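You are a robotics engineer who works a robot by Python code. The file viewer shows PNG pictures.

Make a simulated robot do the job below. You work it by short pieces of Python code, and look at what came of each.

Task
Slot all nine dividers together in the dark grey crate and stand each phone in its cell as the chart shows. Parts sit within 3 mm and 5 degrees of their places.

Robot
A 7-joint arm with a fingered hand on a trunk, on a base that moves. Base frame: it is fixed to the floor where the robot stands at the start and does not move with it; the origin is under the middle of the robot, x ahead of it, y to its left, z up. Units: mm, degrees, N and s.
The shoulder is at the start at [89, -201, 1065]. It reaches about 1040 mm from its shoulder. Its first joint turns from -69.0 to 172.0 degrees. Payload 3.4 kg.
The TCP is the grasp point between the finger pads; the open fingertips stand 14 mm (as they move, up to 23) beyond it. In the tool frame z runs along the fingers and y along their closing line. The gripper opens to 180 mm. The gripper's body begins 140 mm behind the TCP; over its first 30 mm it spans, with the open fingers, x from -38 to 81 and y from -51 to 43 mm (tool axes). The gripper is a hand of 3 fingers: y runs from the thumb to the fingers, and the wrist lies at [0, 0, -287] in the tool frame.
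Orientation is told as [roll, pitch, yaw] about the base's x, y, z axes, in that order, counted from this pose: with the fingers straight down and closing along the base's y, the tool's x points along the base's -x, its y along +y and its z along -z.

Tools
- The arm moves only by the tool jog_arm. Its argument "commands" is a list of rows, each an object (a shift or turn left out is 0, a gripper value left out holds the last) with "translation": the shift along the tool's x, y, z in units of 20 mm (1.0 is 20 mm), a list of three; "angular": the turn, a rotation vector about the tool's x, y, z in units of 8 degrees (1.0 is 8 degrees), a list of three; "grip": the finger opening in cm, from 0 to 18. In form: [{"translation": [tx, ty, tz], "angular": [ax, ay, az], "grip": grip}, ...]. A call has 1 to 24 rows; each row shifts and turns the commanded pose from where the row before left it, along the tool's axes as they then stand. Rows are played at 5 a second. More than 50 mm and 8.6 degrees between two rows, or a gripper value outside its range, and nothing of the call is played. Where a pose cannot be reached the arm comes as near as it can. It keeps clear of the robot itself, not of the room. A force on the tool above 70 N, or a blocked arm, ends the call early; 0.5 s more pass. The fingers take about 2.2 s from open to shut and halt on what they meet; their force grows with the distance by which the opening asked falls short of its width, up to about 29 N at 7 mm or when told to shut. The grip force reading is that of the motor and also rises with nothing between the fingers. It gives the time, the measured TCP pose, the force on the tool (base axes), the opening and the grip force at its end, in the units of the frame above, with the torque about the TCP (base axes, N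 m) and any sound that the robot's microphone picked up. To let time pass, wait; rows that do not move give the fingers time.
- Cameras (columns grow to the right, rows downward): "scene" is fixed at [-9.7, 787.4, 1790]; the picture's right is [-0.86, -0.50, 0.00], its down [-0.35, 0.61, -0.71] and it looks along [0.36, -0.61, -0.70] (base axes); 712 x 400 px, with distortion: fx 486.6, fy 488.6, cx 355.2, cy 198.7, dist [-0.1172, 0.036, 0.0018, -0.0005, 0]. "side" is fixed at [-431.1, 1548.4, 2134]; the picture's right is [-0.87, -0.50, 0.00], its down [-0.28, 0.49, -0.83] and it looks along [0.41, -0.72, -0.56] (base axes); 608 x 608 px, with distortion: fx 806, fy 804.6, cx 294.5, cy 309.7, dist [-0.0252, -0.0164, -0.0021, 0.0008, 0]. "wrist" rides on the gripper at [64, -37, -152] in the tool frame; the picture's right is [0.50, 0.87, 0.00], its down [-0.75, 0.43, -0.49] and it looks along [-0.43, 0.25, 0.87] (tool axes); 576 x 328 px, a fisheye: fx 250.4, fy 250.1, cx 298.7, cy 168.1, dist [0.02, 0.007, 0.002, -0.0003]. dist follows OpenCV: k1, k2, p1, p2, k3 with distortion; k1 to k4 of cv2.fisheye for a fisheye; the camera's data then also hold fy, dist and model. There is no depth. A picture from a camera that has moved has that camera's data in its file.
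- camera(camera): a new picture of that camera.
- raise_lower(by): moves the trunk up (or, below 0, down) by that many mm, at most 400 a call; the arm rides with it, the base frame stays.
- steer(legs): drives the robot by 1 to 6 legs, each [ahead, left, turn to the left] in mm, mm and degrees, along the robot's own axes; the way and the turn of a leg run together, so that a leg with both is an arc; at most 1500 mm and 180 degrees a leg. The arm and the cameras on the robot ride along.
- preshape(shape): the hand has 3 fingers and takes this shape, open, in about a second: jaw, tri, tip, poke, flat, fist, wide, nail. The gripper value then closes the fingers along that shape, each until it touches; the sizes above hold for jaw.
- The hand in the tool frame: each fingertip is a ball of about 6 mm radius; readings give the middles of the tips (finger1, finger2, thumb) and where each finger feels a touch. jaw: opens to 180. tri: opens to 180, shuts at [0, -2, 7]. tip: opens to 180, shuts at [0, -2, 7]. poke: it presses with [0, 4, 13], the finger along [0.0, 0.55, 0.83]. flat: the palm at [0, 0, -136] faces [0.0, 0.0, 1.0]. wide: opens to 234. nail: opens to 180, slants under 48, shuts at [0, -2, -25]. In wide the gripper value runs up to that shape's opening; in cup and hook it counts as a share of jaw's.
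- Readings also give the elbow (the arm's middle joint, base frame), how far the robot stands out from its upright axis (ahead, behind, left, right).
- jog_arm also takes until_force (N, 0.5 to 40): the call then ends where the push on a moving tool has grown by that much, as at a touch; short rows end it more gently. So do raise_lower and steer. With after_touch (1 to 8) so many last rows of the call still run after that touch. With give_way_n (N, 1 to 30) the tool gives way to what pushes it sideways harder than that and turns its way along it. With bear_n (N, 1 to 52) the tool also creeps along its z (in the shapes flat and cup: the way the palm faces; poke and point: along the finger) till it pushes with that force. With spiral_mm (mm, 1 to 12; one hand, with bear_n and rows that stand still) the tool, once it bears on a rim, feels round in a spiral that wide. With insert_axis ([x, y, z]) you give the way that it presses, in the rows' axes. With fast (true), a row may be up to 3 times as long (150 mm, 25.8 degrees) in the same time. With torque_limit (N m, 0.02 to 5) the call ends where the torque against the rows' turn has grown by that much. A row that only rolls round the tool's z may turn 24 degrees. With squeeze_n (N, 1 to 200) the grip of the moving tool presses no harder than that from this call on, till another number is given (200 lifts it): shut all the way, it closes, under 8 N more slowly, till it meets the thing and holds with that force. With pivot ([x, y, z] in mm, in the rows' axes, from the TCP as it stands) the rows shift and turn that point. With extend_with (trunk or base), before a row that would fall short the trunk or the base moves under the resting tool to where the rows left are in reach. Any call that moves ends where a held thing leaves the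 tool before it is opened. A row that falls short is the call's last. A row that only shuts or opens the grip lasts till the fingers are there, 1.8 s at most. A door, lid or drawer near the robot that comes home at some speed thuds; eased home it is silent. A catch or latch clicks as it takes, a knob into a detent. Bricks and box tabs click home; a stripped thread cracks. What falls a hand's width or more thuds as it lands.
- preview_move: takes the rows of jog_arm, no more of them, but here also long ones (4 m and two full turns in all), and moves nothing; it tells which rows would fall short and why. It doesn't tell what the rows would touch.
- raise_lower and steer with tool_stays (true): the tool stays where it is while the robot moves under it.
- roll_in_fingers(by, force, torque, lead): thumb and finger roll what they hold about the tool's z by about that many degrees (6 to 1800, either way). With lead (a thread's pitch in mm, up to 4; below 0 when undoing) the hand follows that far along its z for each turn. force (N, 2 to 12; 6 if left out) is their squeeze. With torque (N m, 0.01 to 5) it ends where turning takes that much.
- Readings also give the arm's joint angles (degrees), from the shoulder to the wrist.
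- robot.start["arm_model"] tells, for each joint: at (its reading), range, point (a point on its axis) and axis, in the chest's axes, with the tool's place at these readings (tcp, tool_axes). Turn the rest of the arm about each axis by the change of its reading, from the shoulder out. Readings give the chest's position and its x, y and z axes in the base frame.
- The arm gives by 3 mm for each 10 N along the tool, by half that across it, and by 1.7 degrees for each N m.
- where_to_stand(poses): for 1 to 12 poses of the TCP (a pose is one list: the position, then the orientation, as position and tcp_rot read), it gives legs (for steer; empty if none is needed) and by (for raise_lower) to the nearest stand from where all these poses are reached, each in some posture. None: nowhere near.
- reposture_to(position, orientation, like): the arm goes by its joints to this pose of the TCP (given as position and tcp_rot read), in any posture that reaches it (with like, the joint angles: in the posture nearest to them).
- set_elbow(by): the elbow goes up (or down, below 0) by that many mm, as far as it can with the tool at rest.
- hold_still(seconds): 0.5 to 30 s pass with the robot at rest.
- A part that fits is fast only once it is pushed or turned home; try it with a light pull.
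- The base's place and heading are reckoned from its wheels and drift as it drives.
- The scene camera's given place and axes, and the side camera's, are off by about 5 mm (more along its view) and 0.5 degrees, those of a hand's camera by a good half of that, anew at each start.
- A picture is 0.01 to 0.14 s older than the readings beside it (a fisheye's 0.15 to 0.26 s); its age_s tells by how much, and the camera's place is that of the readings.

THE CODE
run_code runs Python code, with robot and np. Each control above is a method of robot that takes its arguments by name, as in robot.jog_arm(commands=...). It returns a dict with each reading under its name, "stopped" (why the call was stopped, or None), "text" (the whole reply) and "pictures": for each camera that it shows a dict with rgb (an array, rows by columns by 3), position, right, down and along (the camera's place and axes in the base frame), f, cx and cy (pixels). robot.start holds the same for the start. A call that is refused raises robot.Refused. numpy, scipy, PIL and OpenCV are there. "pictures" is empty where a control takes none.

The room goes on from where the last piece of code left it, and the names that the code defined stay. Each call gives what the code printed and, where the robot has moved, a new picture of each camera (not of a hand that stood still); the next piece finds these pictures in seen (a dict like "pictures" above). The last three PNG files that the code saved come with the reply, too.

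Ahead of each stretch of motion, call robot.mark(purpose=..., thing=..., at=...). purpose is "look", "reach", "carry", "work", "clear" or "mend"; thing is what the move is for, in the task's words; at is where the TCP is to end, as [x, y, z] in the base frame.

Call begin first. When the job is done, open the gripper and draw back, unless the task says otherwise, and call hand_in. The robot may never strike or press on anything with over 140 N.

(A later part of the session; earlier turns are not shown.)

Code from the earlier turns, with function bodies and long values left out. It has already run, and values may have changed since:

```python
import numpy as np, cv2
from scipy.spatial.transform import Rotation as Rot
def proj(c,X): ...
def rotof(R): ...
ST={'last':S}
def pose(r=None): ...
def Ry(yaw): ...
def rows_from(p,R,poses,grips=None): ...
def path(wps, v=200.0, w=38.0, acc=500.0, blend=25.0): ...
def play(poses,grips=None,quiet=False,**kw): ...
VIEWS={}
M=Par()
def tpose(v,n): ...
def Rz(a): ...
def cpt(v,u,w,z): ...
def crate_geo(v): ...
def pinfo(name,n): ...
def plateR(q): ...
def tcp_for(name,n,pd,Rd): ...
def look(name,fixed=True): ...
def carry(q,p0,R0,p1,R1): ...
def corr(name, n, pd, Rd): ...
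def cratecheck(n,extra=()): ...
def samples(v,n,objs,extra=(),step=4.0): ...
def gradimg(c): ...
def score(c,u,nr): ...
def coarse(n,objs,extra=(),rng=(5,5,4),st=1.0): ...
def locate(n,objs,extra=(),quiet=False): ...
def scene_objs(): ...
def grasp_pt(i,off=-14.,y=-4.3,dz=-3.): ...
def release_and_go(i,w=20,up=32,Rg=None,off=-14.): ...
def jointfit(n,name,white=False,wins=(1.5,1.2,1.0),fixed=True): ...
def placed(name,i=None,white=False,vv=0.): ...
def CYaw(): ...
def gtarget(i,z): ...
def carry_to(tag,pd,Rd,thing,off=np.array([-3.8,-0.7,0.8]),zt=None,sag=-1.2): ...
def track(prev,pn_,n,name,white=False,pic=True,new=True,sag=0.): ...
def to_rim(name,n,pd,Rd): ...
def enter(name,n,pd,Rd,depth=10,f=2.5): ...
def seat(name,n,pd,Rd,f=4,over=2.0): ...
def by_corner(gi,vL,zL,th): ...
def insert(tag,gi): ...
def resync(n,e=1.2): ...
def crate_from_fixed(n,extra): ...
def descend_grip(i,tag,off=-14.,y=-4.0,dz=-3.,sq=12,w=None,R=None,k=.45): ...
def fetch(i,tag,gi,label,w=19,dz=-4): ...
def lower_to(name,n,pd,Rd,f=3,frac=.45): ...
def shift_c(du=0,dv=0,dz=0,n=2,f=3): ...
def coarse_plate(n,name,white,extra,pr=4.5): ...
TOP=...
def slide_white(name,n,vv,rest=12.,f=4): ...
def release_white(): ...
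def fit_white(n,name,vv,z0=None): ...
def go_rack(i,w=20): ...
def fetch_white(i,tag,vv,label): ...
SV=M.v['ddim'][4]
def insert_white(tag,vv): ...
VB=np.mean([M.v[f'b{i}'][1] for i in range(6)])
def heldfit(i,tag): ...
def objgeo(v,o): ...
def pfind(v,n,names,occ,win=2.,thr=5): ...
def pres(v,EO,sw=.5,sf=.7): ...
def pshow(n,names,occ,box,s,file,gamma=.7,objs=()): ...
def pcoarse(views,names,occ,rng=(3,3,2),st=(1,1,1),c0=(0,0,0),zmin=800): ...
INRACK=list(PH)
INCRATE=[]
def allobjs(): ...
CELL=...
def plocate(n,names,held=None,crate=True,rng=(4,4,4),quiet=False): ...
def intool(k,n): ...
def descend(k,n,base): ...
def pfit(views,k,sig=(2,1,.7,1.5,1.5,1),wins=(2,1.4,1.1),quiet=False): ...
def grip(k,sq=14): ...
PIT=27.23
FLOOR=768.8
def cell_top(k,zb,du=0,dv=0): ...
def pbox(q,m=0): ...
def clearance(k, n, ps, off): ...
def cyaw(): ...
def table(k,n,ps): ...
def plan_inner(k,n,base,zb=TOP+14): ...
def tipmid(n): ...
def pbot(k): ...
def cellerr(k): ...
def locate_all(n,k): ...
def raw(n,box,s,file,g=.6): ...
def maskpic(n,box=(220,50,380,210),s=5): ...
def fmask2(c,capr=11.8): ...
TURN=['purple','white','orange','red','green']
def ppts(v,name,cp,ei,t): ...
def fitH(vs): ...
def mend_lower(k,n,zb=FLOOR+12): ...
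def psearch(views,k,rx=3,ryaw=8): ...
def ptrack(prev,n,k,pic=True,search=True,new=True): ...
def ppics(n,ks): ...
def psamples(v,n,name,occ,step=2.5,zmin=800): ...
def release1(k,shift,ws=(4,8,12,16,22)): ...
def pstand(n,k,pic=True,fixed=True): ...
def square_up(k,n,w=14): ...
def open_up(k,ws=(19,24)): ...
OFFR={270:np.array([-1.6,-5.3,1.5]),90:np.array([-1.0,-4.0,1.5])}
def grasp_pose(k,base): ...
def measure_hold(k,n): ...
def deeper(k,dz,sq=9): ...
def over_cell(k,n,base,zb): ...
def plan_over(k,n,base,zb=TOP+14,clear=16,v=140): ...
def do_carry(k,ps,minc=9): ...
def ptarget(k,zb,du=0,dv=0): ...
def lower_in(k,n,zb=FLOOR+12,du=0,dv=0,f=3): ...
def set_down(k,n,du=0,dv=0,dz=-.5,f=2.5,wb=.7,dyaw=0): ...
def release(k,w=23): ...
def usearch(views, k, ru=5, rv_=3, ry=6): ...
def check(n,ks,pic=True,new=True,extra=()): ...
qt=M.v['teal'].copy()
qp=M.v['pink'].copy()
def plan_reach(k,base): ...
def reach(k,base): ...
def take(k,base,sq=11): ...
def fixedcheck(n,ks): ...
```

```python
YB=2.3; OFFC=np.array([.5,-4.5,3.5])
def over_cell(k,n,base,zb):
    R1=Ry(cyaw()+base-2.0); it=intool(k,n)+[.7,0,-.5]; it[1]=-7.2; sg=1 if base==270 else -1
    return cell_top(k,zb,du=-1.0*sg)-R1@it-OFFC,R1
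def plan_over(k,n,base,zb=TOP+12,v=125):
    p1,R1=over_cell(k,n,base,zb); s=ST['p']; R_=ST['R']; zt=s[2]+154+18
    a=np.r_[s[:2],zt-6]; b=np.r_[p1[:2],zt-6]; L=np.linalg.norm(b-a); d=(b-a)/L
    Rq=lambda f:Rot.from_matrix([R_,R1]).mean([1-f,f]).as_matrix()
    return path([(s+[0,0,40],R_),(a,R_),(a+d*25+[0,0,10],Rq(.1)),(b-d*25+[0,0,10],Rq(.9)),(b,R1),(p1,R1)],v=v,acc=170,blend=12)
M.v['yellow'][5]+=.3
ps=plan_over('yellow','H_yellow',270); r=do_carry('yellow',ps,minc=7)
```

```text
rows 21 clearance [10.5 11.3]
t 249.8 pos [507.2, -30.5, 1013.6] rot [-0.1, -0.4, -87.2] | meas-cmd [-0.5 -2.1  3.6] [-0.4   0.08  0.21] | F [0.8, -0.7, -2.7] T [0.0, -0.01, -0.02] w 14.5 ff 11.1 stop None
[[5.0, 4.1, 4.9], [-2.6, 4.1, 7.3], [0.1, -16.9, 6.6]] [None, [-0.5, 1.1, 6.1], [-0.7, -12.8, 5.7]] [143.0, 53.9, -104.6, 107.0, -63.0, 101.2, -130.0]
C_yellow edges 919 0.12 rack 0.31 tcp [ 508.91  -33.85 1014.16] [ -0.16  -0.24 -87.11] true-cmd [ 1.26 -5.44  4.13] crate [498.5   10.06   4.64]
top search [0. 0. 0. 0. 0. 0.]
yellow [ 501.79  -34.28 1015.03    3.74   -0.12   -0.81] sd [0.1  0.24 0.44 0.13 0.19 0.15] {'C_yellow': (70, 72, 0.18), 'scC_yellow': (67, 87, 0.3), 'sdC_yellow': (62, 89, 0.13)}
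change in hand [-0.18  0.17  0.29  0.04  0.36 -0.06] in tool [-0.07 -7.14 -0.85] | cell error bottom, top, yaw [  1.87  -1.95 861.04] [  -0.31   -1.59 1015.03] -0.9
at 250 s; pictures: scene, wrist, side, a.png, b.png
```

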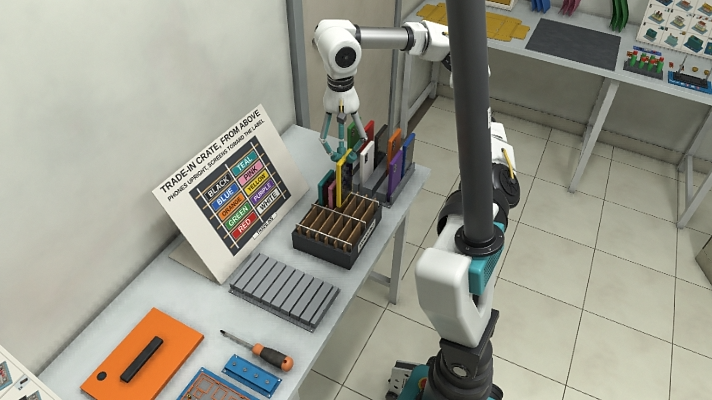

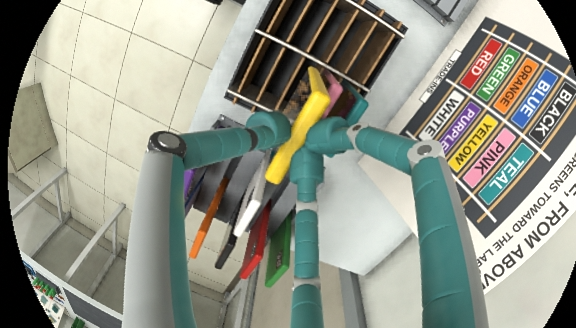

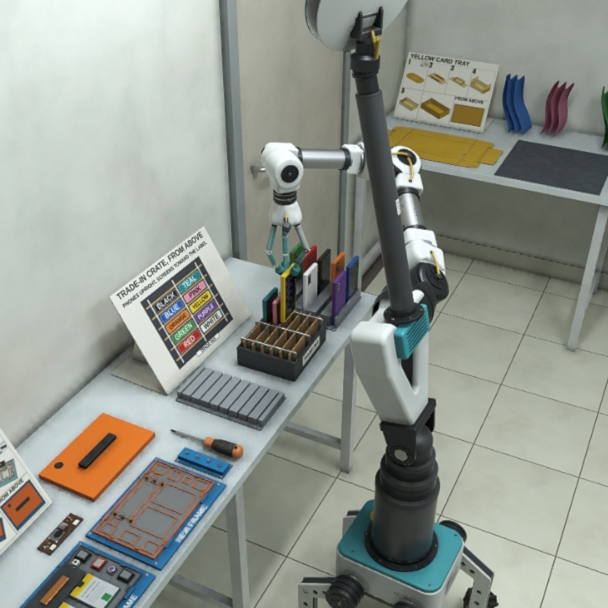

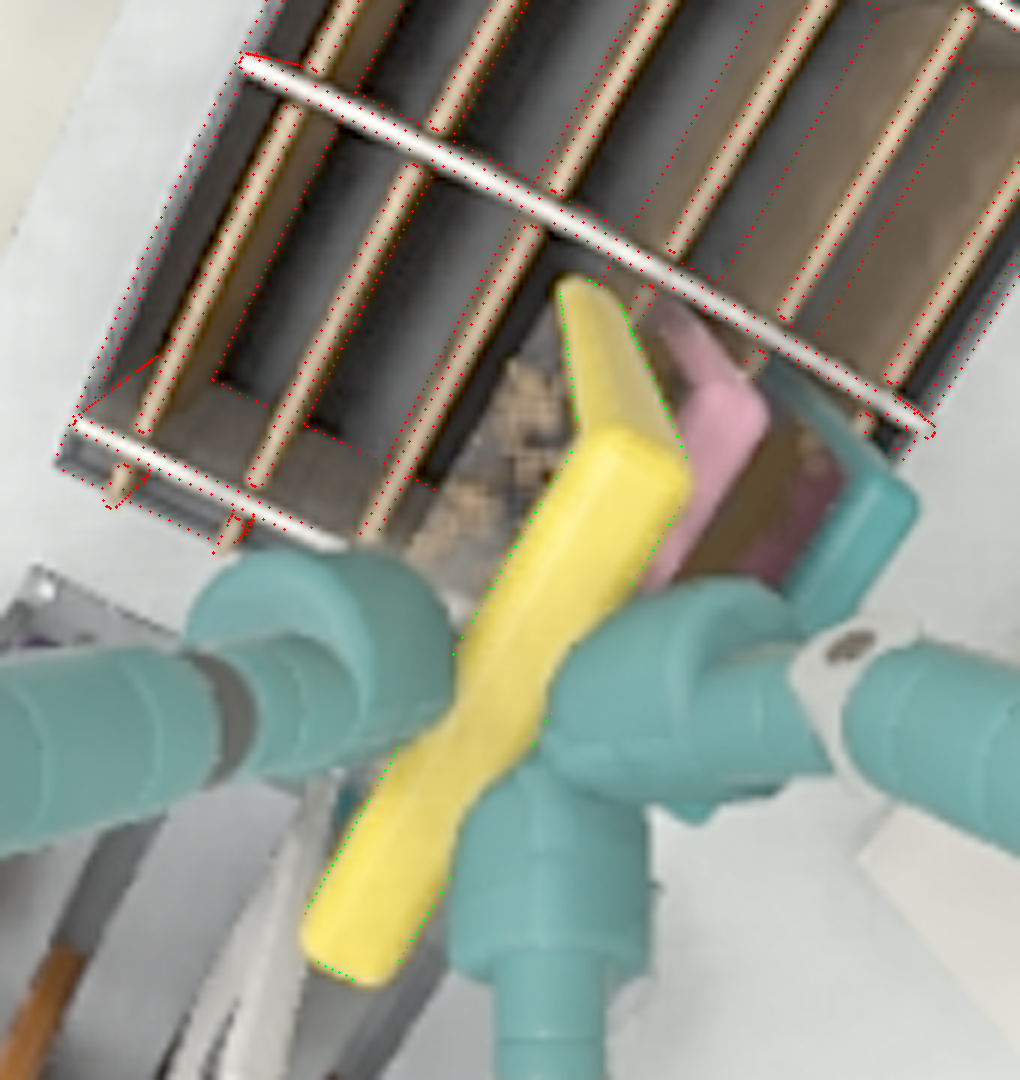

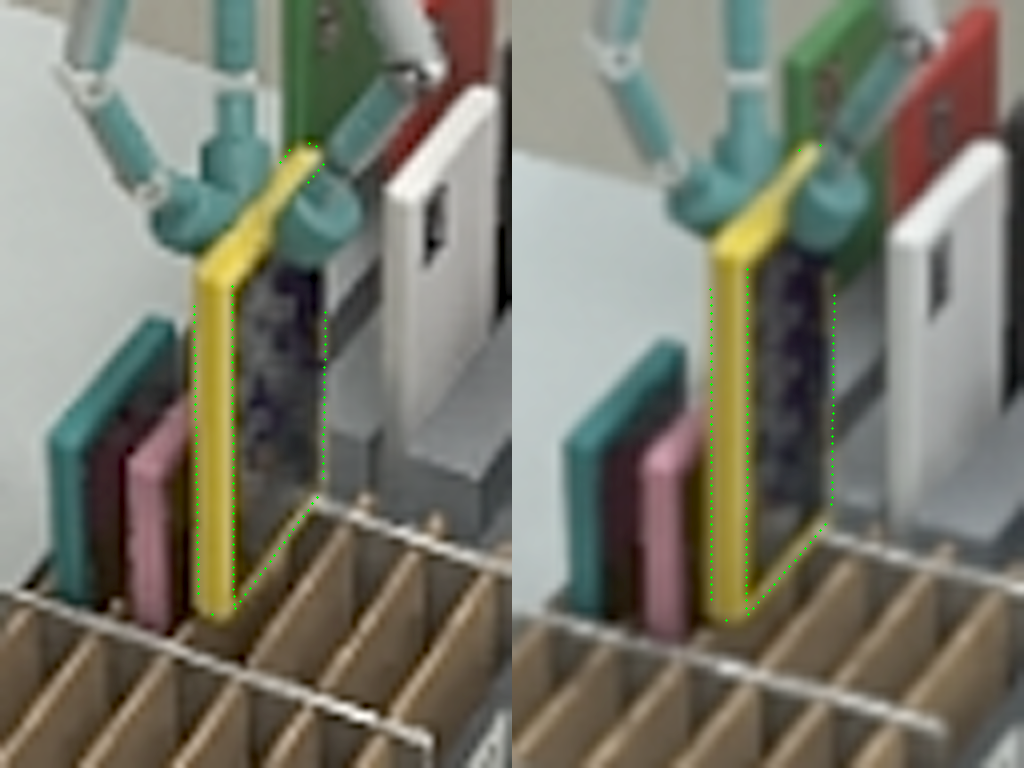

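```python
def twist(k,n): return (M.v[k][3]-rotof(tpose(M.v,n)[1])[2]+45)%90-45
def insert(k,du=0,dv=0,bias=.25):
    global YB
    n='C_'+k; YB=.6*twist(k,n); q=M.v[k].copy(); M.v[k][5]+=bias
    r=lower_in(k,n,FLOOR+11,du=du,dv=dv); M.v[k]=q; print(r['fingertips'])
    ptrack(n,'E_'+k,k,search=False)
    if r['stopped']: resync('E_'+k,3.0)
    return r
r=insert('yellow',du=-.2)
```

```text
t 254.1 pos [509.4, -29.1, 931.8] rot [-0.7, 0.0, -85.9] | meas-cmd [ 1.8 -2.5  3.1] [-0.12  0.13  0.1 ] | F [0.3, 0.6, -2.6] T [0.02, -0.01, 0.0] w 14.5 ff 10.7 stop None
[[5.0, 4.1, 4.9], [-2.6, 4.1, 7.3], [0.1, -16.9, 6.6]]
E_yellow edges 1019 0.13 rack 0.27 tcp [507.81 -31.83 931.29] [ -0.7    0.11 -85.83] true-cmd [ 0.2  -5.19  2.55] crate [498.51   9.89   4.57]
yellow [500.54 -32.26 932.64   4.19   0.05  -0.64] sd [0.1  0.25 0.44 0.14 0.32 0.28] {'E_yellow': (65, 70, 0.18), 'scE_yellow': (35, 40, 0.26), 'sdE_yellow': (37, 42, 0.2)}
change in hand [-0.17  0.15  0.42 -0.82 -0.19 -0.36] in tool [ 0.1  -7.3  -1.26] | cell error bottom, top, yaw [  0.4    0.8  778.65] [ -1.33   0.69 932.64] -0.38
at 254 s; pictures: scene, wrist, side, a.png, b.png
```

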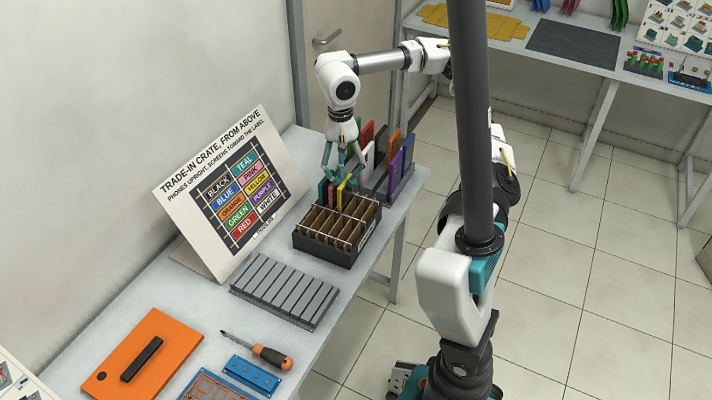

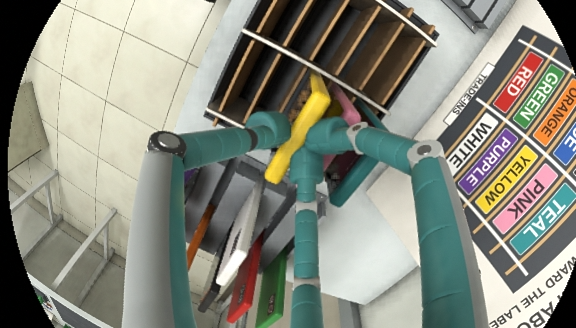

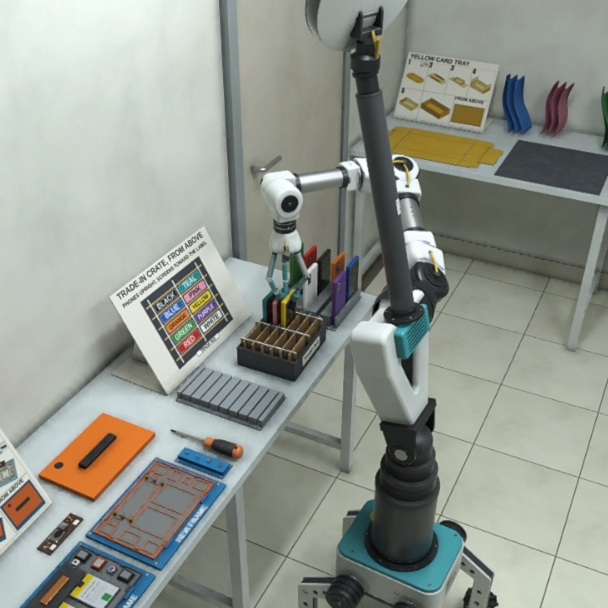

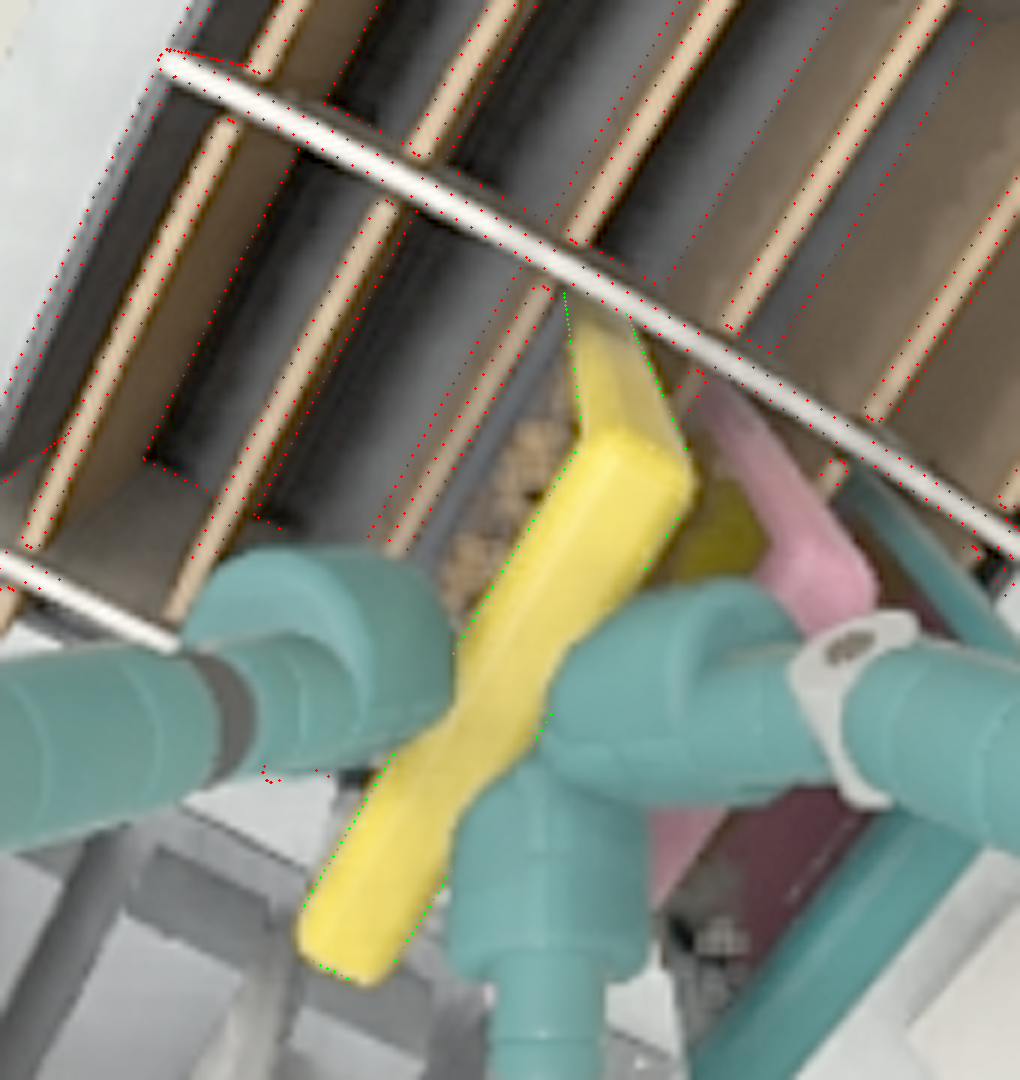

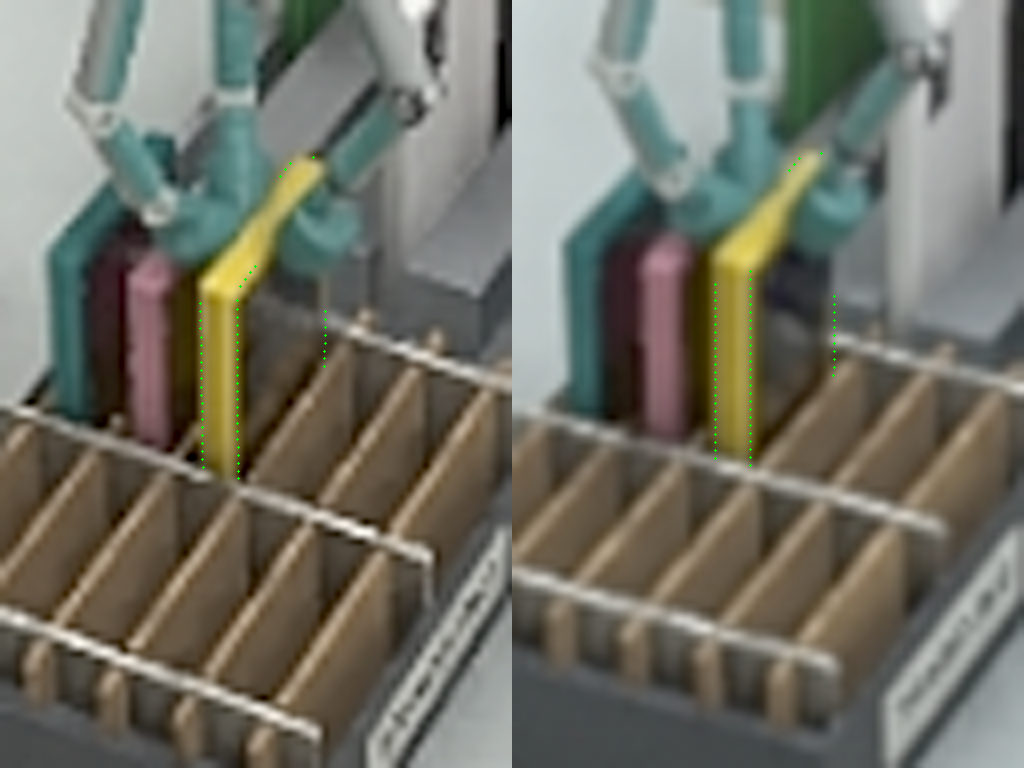

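```python
def finish(k,**kw):
    r=set_down(k,'E_'+k,**kw); b,t,y=cellerr(k)
    if b[2]>FLOOR+1.3 or np.abs(b[:2]).max()>2.6: print('not released'); return False
    release(k); check('R_'+k,[x for x in INCRATE if CELL[x][1]==CELL[k][1]][-3:]); return True
finish('yellow',du=-.2,dv=.3,dz=0)
```

```text
shift [-0. -0.] down 9.9
t 256.0 pos [506.3, -29.7, 922.5] rot [-0.8, -0.1, -85.9] | meas-cmd [-1.3 -3.1  3.6] [-0.23  0.22  0.1 ] | F [0.7, -0.1, -2.4] T [0.0, -0.02, 0.02] w 14.5 ff 11.2 stop None
F_yellow edges 1037 0.14 rack 0.26 tcp [506.61 -31.29 922.02] [ -0.63   0.07 -85.79] true-cmd [-1.   -4.65  3.13] crate [498.5    9.87   4.59]
yellow [499.31 -31.71 923.47   4.29   0.07  -0.99] sd [0.1  0.26 0.45 0.14 0.34 0.29] {'F_yellow': (61, 67, 0.13), 'scF_yellow': (30, 32, 0.08), 'sdF_yellow': (32, 32, 0.12)}
change in hand [ 0.02  0.03  0.11  0.06  0.06 -0.28] in tool [ 0.12 -7.32 -1.37] | cell error bottom, top, yaw [  0.16   1.54 769.49] [ -2.51   1.36 923.47] -0.29
t 258.9 pos [507.6, -28.4, 946.2] rot [-0.8, -0.1, -85.9] | meas-cmd [-0.  -1.8  1.3] [-0.23  0.22  0.1 ] | F [-0.4, -0.2, 0.1] T [-0.01, 0.01, -0.01] w 22.9 ff 0.0 stop None
[[14.6, 7.3, 7.1], [-14.7, 8.9, 7.0], [0.1, -16.9, 6.6]] None
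R_yellow edges 1034 0.13 rack 0.29 tcp [507.27 -31.78 946.02] [ -0.69   0.15 -85.8 ] true-cmd [-0.34 -5.15  1.13] crate [498.5    9.91   4.59]
teal middle off by [ 2.5 -0.4] yaw -1.42 top z 922.4 sd [0.2  0.16 0.32]
pink middle off by [-1.5 -1. ] yaw -1.54 top z 922.69 sd [0.16 0.2  0.49]
yellow middle off by [-0.3  1.5] yaw -1.31 top z 922.9 sd [0.09 0.19 0.16]
at 259 s; pictures: scene, wrist, side, a.png, b.png
```

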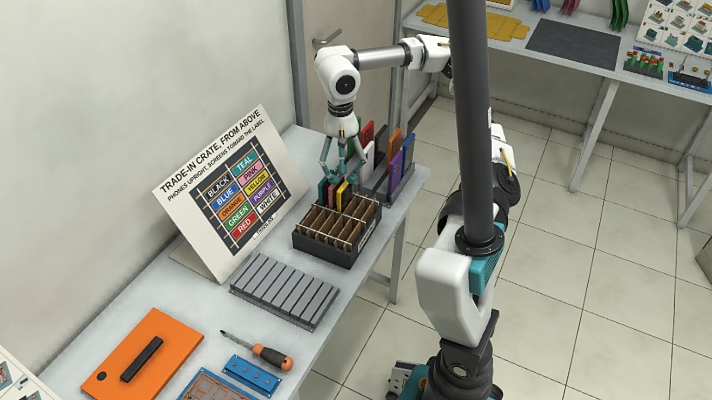

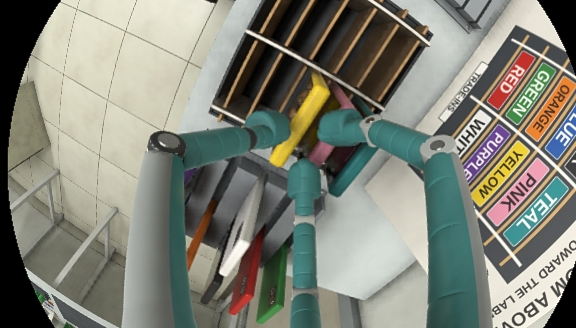

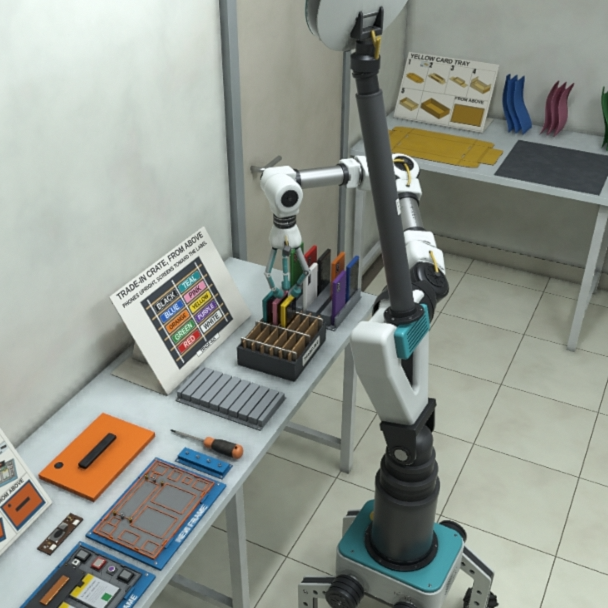

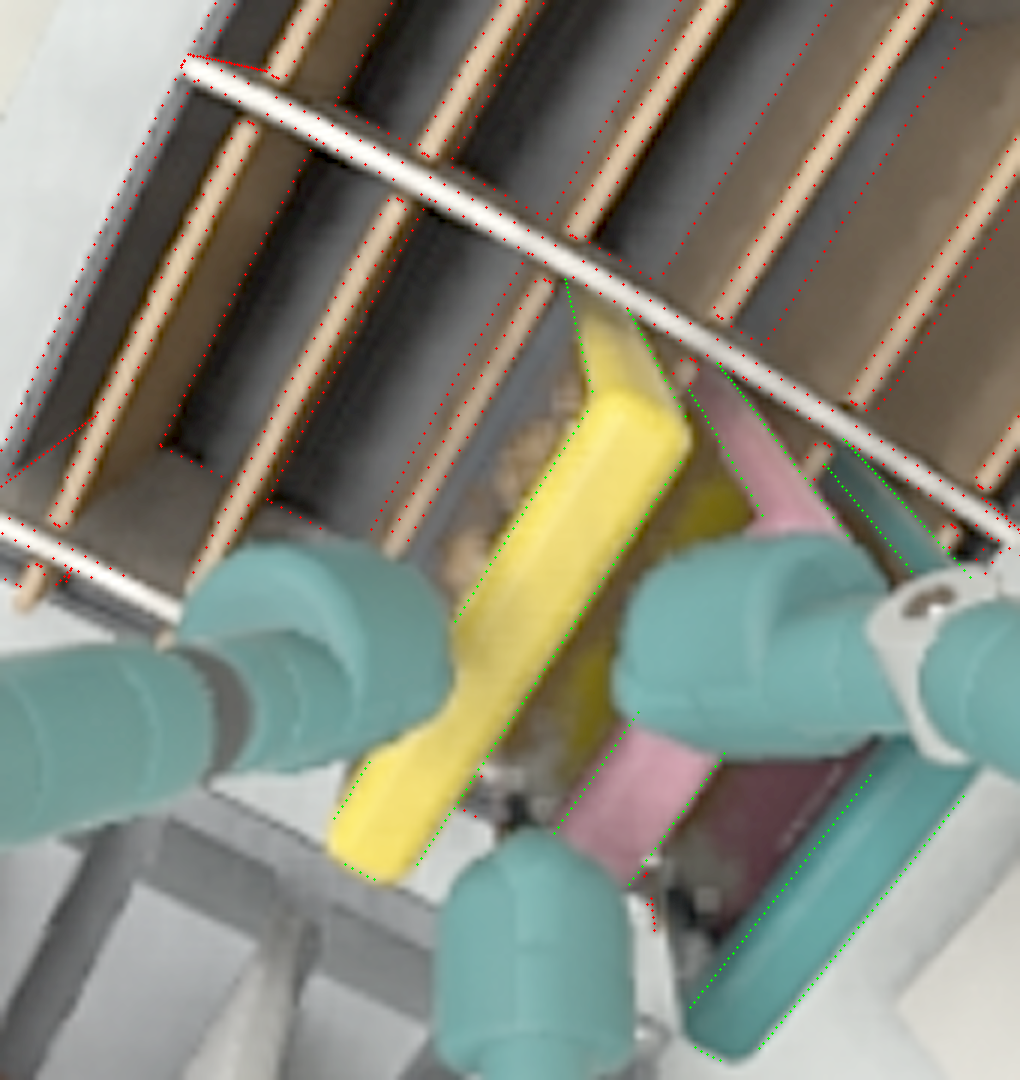

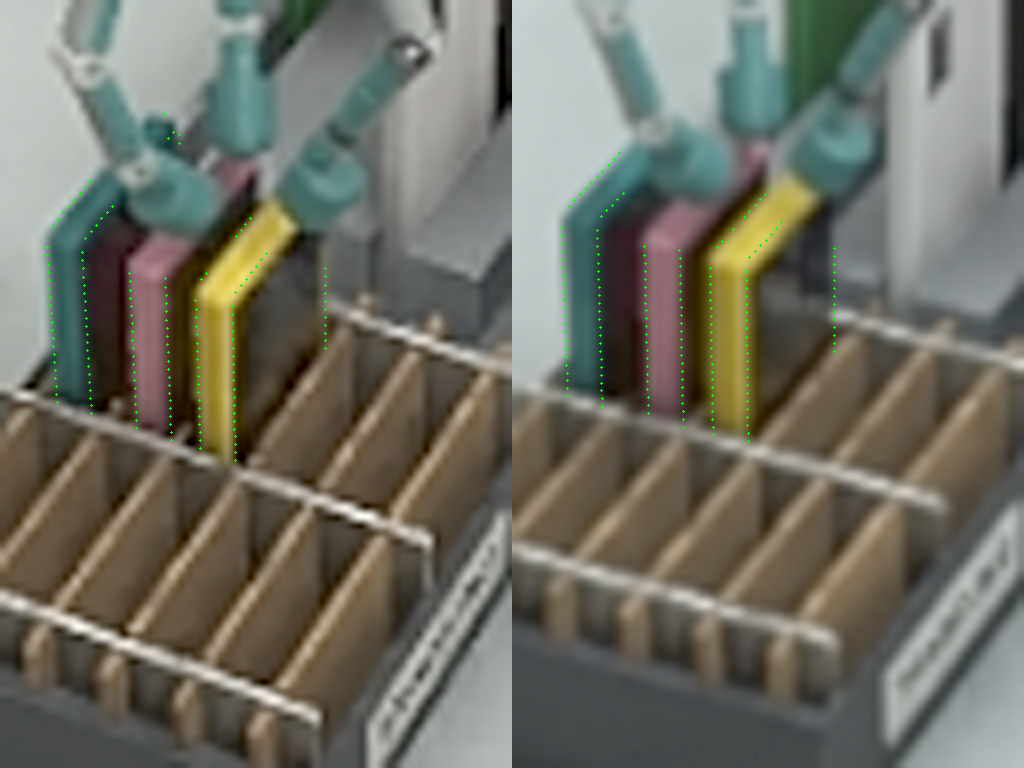

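```python
for k_ in('red','green','orange'):
    pg_,Rg_=grasp_pose(k_,270); print(k_,robot.preview_move(commands=rows_from(ST['p'],ST['R'],[(pg_+[0,5,40],Rg_),(pg_+[0,5,-2],Rg_),(pg_+[0,5,175],Rg_)]))['text'][:300])
```

```text
red would fall short: row 3 (row 3: joint 6, 7 at its end (1 is at the shoulder); short by 78.0 mm and 0.0 degrees; another posture of the arm reaches the last pose; with extend_with the robot looks for a place from which the rows are in reach)
fingertips at the last pose, as now bent (base frame): [[59
green would fall short: row 1, 2, 3 (row 1: joint 7 at its end (1 is at the shoulder); short by 19.0 mm and 0.0 degrees; another posture of the arm reaches the last pose; with extend_with the robot looks for a place from which the rows are in reach)
fingertips at the last pose, as now bent (base frame): [
orange would fall short: row 3 (row 3: joint 1, 6 at its end (1 is at the shoulder); short by 66.0 mm and 0.0 degrees; another posture of the arm reaches the last pose; with extend_with the robot looks for a place from which the rows are in reach)
fingertips at the last pose, as now bent (base frame): [[50
at 259 s; pictures: scene, wrist, side
```

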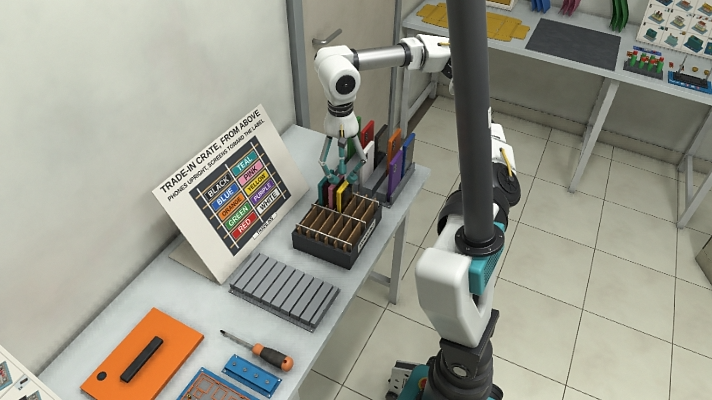

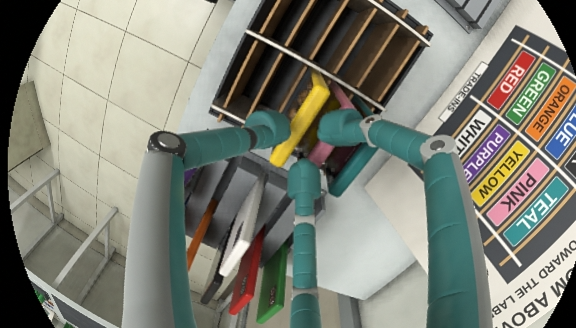

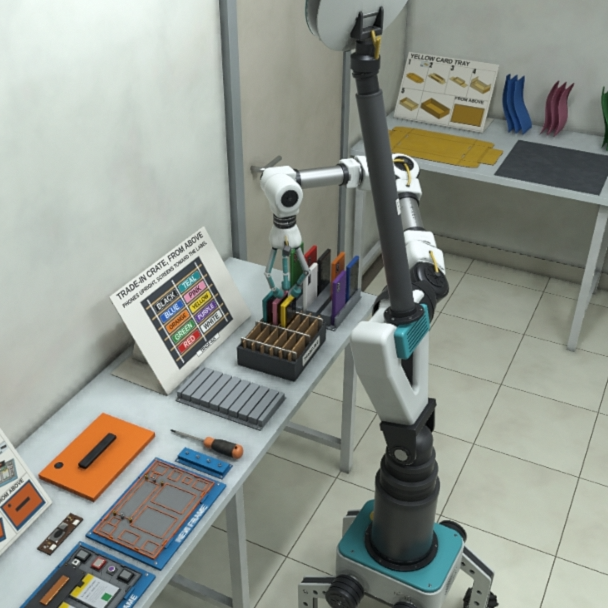

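```python
def pv(wps):
    t=robot.preview_move(commands=rows_from(ST['p'],ST['R'],[(np.array(p,float),Ry(y)) for p,y in wps]))['text']; return t.split('\n')[0][:330]
for k_ in('purple','white','orange','green','red','blue','black'):
    g,_=grasp_pose(k_,90); g=g+[0,4,-2]; c_=cell_top(k_,FLOOR)+[7,4,-3]; turn=k_ in TURN; ye=274 if turn else 94
    w=[((500,-100,965),185),(g+[0,0,30],93),(g,93),(g+[0,0,100],93)]
    if k_ in('purple','white'): w+=[(g+[0,0,175],140),((g+c_)/2+[0,0,178],210)]
    else: w+=[((g[0]-5,-205,1050),93),((g[0]-20,-120,1095),150 if turn else 93),((c_[0],-20,1095),230 if turn else 94)]
    w+=[(c_+[0,0,172],ye),(c_+[0,0,90],ye),(c_,ye)]
    print(k_,pv(w))
print(robot.start['arm_model'])
```

```text
purple would fall short: row 4, 5, 6 (row 4: joint 1, 6 at its end (1 is at the shoulder); short by 5.0 mm and 0.0 degrees; another posture of the arm reaches the last pose; with extend_with the robot looks for a place from which the rows are in reach)
white every row is in reach
orange would fall short: row 4 (row 4: joint 1, 6 at its end (1 is at the shoulder); short by 22.0 mm and 0.0 degrees; another posture of the arm reaches the last pose; with extend_with the robot looks for a place from which the rows are in reach)
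green every row is in reach
red every row is in reach
blue would fall short: row 2, 3, 4, 5, 6 (row 2: joint 1, 6 at its end (1 is at the shoulder); short by 32.0 mm and 14.0 degrees; another posture of the arm reaches the last pose; with extend_with the robot looks for a place from which the rows are in reach)
black every row is in reach
{'at': [115.41, 63.46, -66.32, 122.81, -65.14, 115.23, 156.06], 'range': [[-66.0, 170.0], [-23.0, 147.0], [-147.0, 147.0], [2.0, 144.0], [-164.0, 164.0], [-115.0, 115.0], [-172.0, 172.0]], 'point': [[15.9, -120.8, 0.5], [15.8, -195.7, 0.9], [62.2, -298.9, 23.7], [188.6, -526.6, 99.8], [238.6, -449.1, 173.7], [241.9, -221.5, 278.3], [254.9, -222.0, 224.9]], 'axis': [[-0.0012, -1.0, 0.0048], [0.4324, -0.0048, -0.9017], [0.4019, -0.8941, 0.1975], [-0.7202, -0.1754, 0.6713], [0.2576, 0.8307, 0.4935], [-0.8872, 0.4056, -0.2196], [0.2363, -0.0092, -0.9716]], 'slides': [False, False, False, False, False, False, False], 'tcp': [309.8, -224.2, -0.8], 'tool_axes': [[-0.9717, -0.0001, -0.2363], [0.0021, 1.0, -0.009], [0.2363, -0.0092, -0.9716]]}
at 259 s; pictures: scene, wrist, side
```

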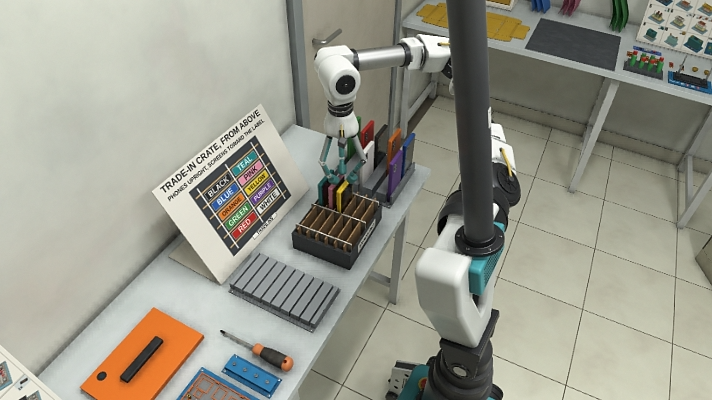

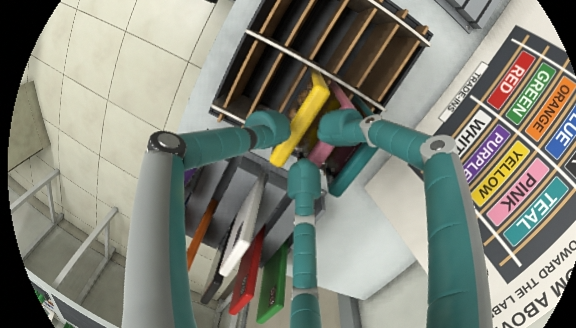

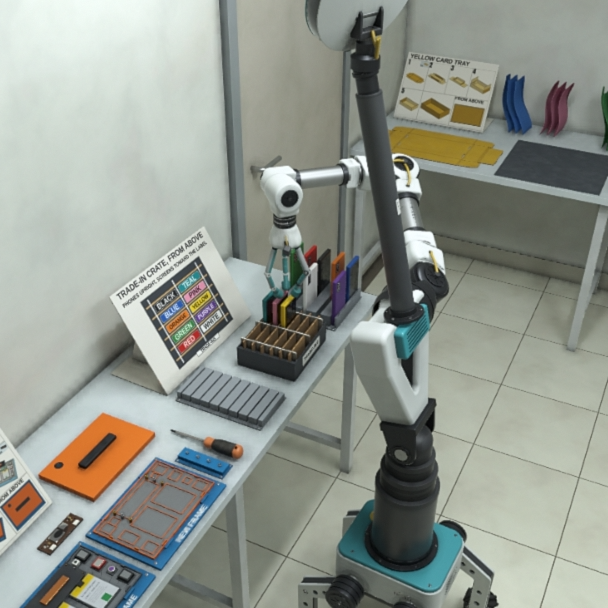

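```python
def wp_for(k_,b0,ye):
    g,_=grasp_pose(k_,b0); g=g+[0,4,-2]; c_=cell_top(k_,FLOOR)+[7,4,-3]; y0=b0+3; Y=lambda f:y0+(ye-y0)*f
    w=[((500,-100,965),185 if b0==90 else 273),(g+[0,0,30],y0),(g,y0),(g+[0,0,100],y0),(g+[0,0,175],y0),(g*.66+c_*.34+[0,0,178],Y(.33)),(g*.33+c_*.67+[0,0,178],Y(.66)),(c_+[0,0,172],ye),(c_+[0,0,90],ye),(c_,ye)]
    return w
for dz in(100,160,220):
    print('--',dz)
    for k_,b0,ye in(('purple',90,274),('white',90,274),('orange',90,274),('green',90,274),('red',90,274),('blue',90,94),('black',90,94),('red',270,94),('green',270,94),('orange',270,94)):
        print(k_,b0,pv([(ST['p']-[0,0,dz],274)]+[(np.array(p)-[0,0,dz],y) for p,y in wp_for(k_,b0,ye)])[:140])
```

```text
-- 100
purple 90 every row is in reach
white 90 every row is in reach
orange 90 every row is in reach
green 90 every row is in reach
red 90 every row is in reach
blue 90 every row is in reach
black 90 every row is in reach
red 270 every row is in reach
green 270 would fall short: row 3, 4, 5, 6 (row 3: joint 7 at its end (1 is at the shoulder); short by 9.0 mm and 0.0 degrees; another posture of the 
orange 270 every row is in reach
-- 160
purple 90 every row is in reach
white 90 every row is in reach
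orange 90 every row is in reach
green 90 every row is in reach
red 90 every row is in reach
blue 90 every row is in reach
black 90 every row is in reach
red 270 every row is in reach
green 270 would fall short: row 3, 4, 5, 6 (row 3: joint 7 at its end (1 is at the shoulder); short by 7.0 mm and 0.0 degrees; another posture of the 
orange 270 every row is in reach
-- 220
purple 90 every row is in reach
white 90 every row is in reach
orange 90 every row is in reach
green 90 every row is in reach
red 90 every row is in reach
blue 90 every row is in reach
black 90 every row is in reach
red 270 every row is in reach
green 270 would fall short: row 3, 4, 5, 6 (row 3: joint 7 at its end (1 is at the shoulder); short by 7.0 mm and 0.0 degrees; another posture of the 
orange 270 every row is in reach
at 259 s; pictures: scene, wrist, side
```

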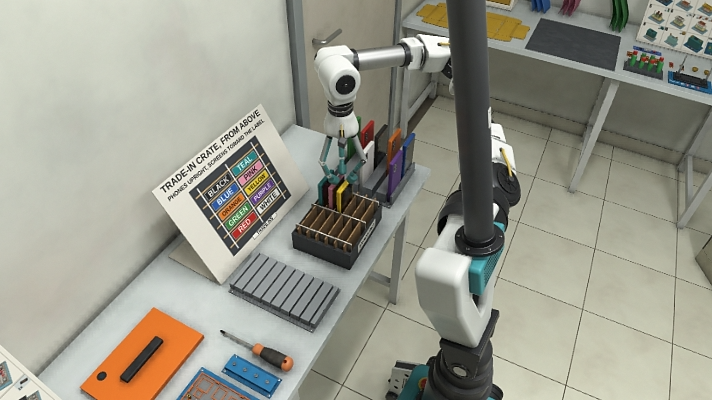

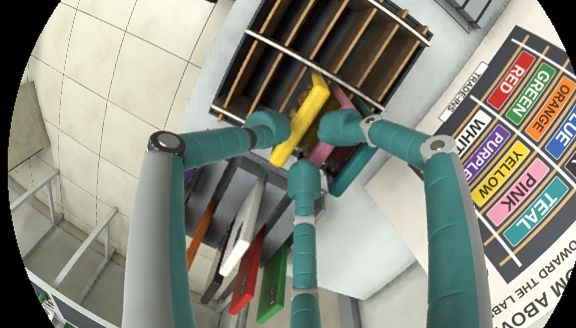

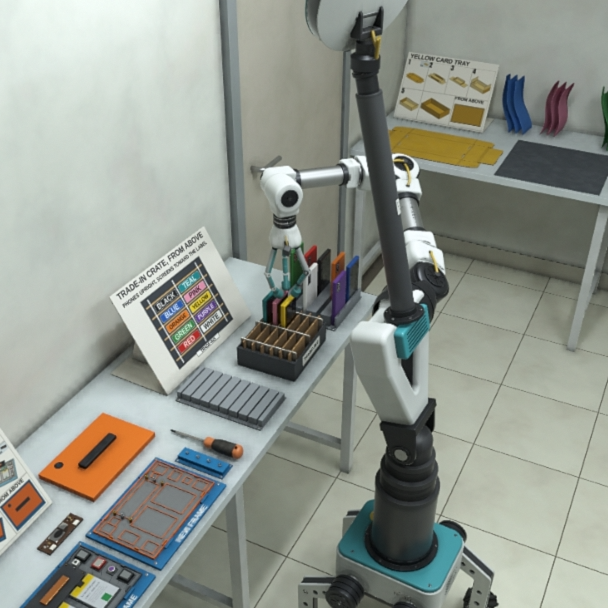

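```python
pm0,Rm0=pose()
robot.mark(purpose='reach',thing='orange phone',at=(pm0+[0,0,130]).round(1).tolist())
r=robot.raise_lower(by=130); ST['last']=r; print(r['text'])
look('U0'); VIEWS['U0']['cp']=ST['p']+[0,0,130]; locate_all('U0',None)
```

```text
time_s: 262.1
position: [506.4, -28.6, 1077.3]
tcp_rot: [-0.8, -0.1, -85.9]
contact_force: [0.1, -0.8, 0.6]
wrist_torque: [0.03, 0.01, 0.01]
width: 23.7
finger_force: 0.0
shape: jaw
fingertips: [[14.6, 7.3, 7.1], [-14.7, 8.9, 7.0], [-0.6, -17.7, 7.1]]
joint angles: [97.7, 50.8, -69.3, 103.0, -81.6, 113.0, -129.5]
elbow: [344.4, -309.9, 1227.4]
trunk travel left (down, up): [-308.0, 234.0]
robot x, y, heading: [37.7, 171.0, -0.0]
stands out: [581.0, 277.0, 267.0, 567.0]
chest position: [62.6, 164.7, 1198.7]
chest axes: [[0.9975, 0.0038, -0.0699], [-0.0035, 1.0, 0.0045], [0.07, -0.0042, 0.9975]]
U0 edges 999 0.16 rack 0.25 tcp [ 506.62  -31.98 1077.33] [ -0.44  -0.01 -85.81] true-cmd [-0.99 -5.34  2.45] crate [498.53  10.     4.6 ]
at 262 s; pictures: scene, wrist, side
```

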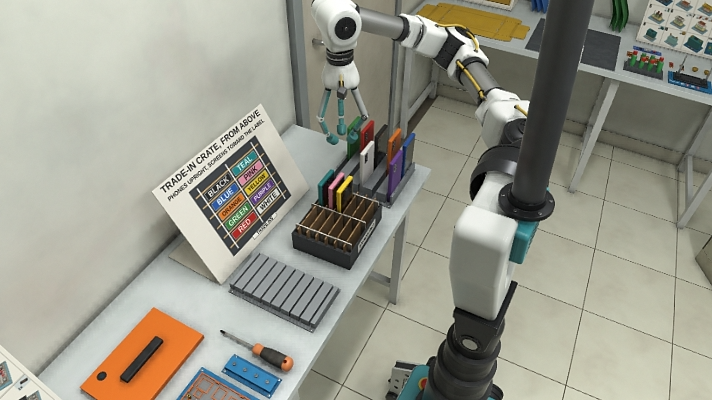

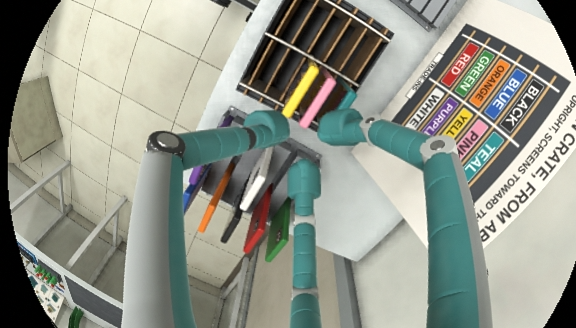

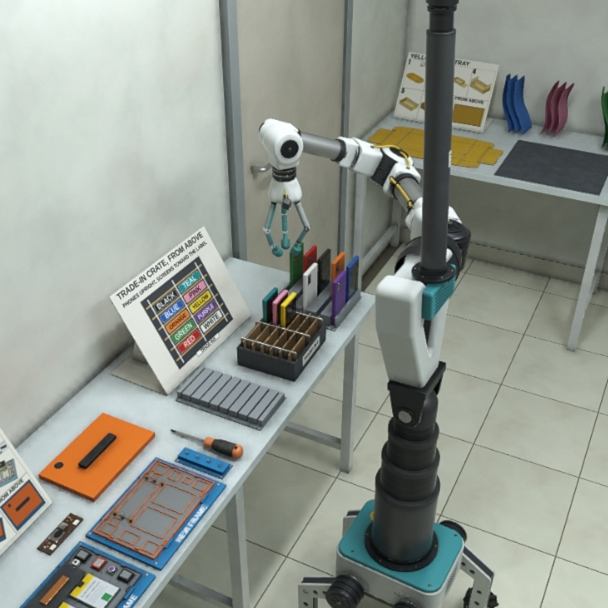

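```python
ST['p']=ST['p']+[0,0,130]
for k_,b0,ye in(('orange',270,94),('blue',90,94),('black',90,94),('purple',90,274),('white',90,274),('green',90,274),('red',90,274),('orange',90,274)):
    print(k_,b0,pv(wp_for(k_,b0,ye))[:200])
```

```text
orange 270 every row is in reach
blue 90 every row is in reach
black 90 every row is in reach
purple 90 every row is in reach
white 90 every row is in reach
green 90 every row is in reach
red 90 every row is in reach
orange 90 every row is in reach
at 262 s; pictures: scene, wrist, side
```

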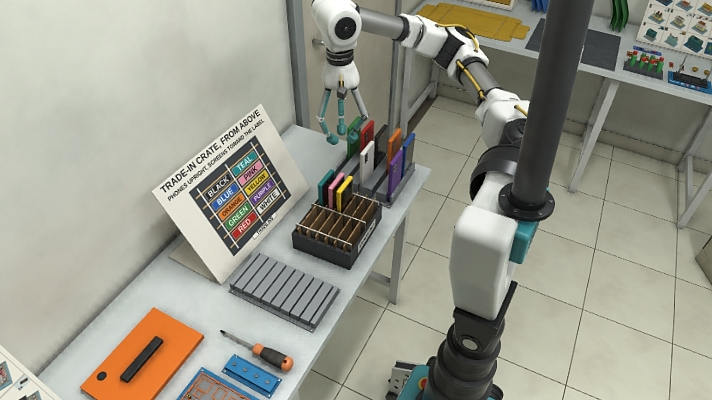

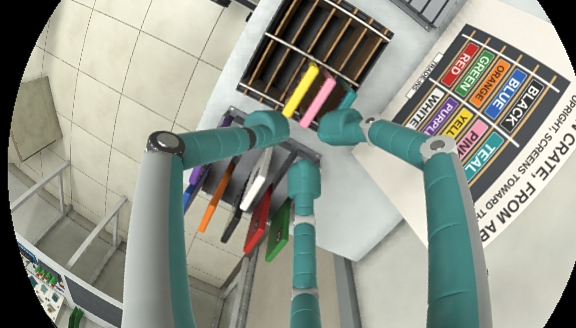

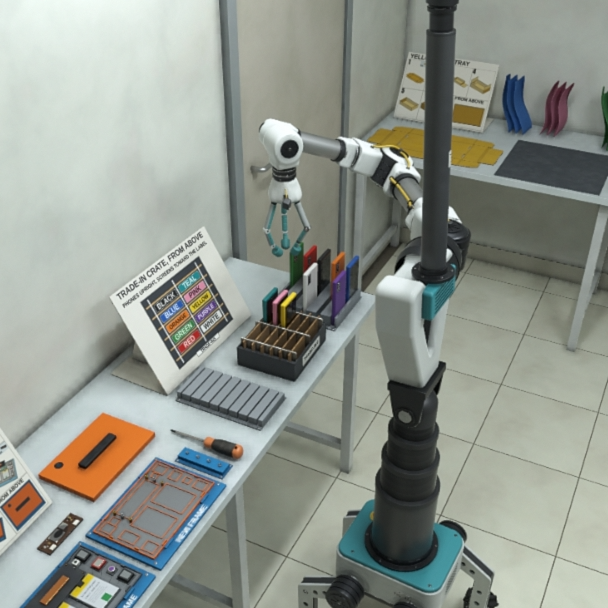

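```python
def yawof(R): return rotof(R)[2]%360
def plan_reach(k,base):
    pg,Rg=grasp_pose(k,base); ph=pg-OFFR[base]+[0,0,21]; s=ST['p']; b=ph+[0,0,13]; y0,y1=yawof(ST['R']),yawof(Rg)
    if s[2]>1000: return path([(b+(s-b)*[.1,.1,.15],Rg),(b,Rg),(ph,Rg)],v=170,acc=220,blend=15),pg
    a=s+[0,0,max(3,949-s[2])]; W=[(a,ST['R'])]
    for f in(.25,.5,.75): W.append((a+(b-a)*f+[0,0,14*np.sin(np.pi*f)],Ry(y0+(y1-y0)*f)))
    return path(W+[(b,Rg),(ph,Rg)],v=170,w=40,acc=220,blend=12),pg
def reach(k,base):
    ps,pg=plan_reach(k,base); gs=[34 if p[2]>936 else None for p,R in ps]
    t=robot.preview_move(commands=rows_from(ST['p'],ST['R'],ps if len(ps)<25 else ps[1::2]+ps[-1:]))['text']; assert 'every row is in reach' in t,t
    robot.mark(purpose='reach',thing=k+' phone',at=pg.round(1).tolist())
    r=play(ps+[ps[-1]],gs+[34]); n='A_'+k
    look(n); plocate(n,INRACK,crate=len(INRACK)<5,rng=(6,6,4)); print(k,'in tool',intool(k,n),r['joint angles'])
    pshow(n,INRACK+INCRATE,allobjs(),(130,0,470,300),3,'a.png'); return r
OFFR[270]=np.array([-.5,-5.5,1.5])
r=reach('orange',270)
```

```text
t 265.2 pos [492.2, -295.6, 945.1] rot [-0.3, 0.1, -86.8] | meas-cmd [-0.4 -3.1  5.4] [0.08 0.3  0.29] | F [0.5, -0.1, -0.4] T [0.0, -0.01, -0.02] w 33.7 ff 0.1 stop None
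{'purple': (14, 17, 0.29), 'white': (64, 69, 0.16), 'blue': (34, 34, 0.07), 'orange': (47, 47, 0.19), 'black': (65, 78, 0.3), 'red': (44, 45, 0.19), 'green': (25, 25, 0.05)} crate None
A_orange tcp [ 491.98 -298.83  946.42] [ -0.36   0.03 -86.91] true-cmd [-0.59 -6.32  6.73] [0.01 0.36 0.18] true-meas [-0.22 -3.23  1.32]
orange in tool [ 0.81 -5.9  26.26] [91.7, 83.2, -82.8, 97.3, -89.9, 95.6, -168.9]
at 265 s; pictures: scene, wrist, side, a.png
```

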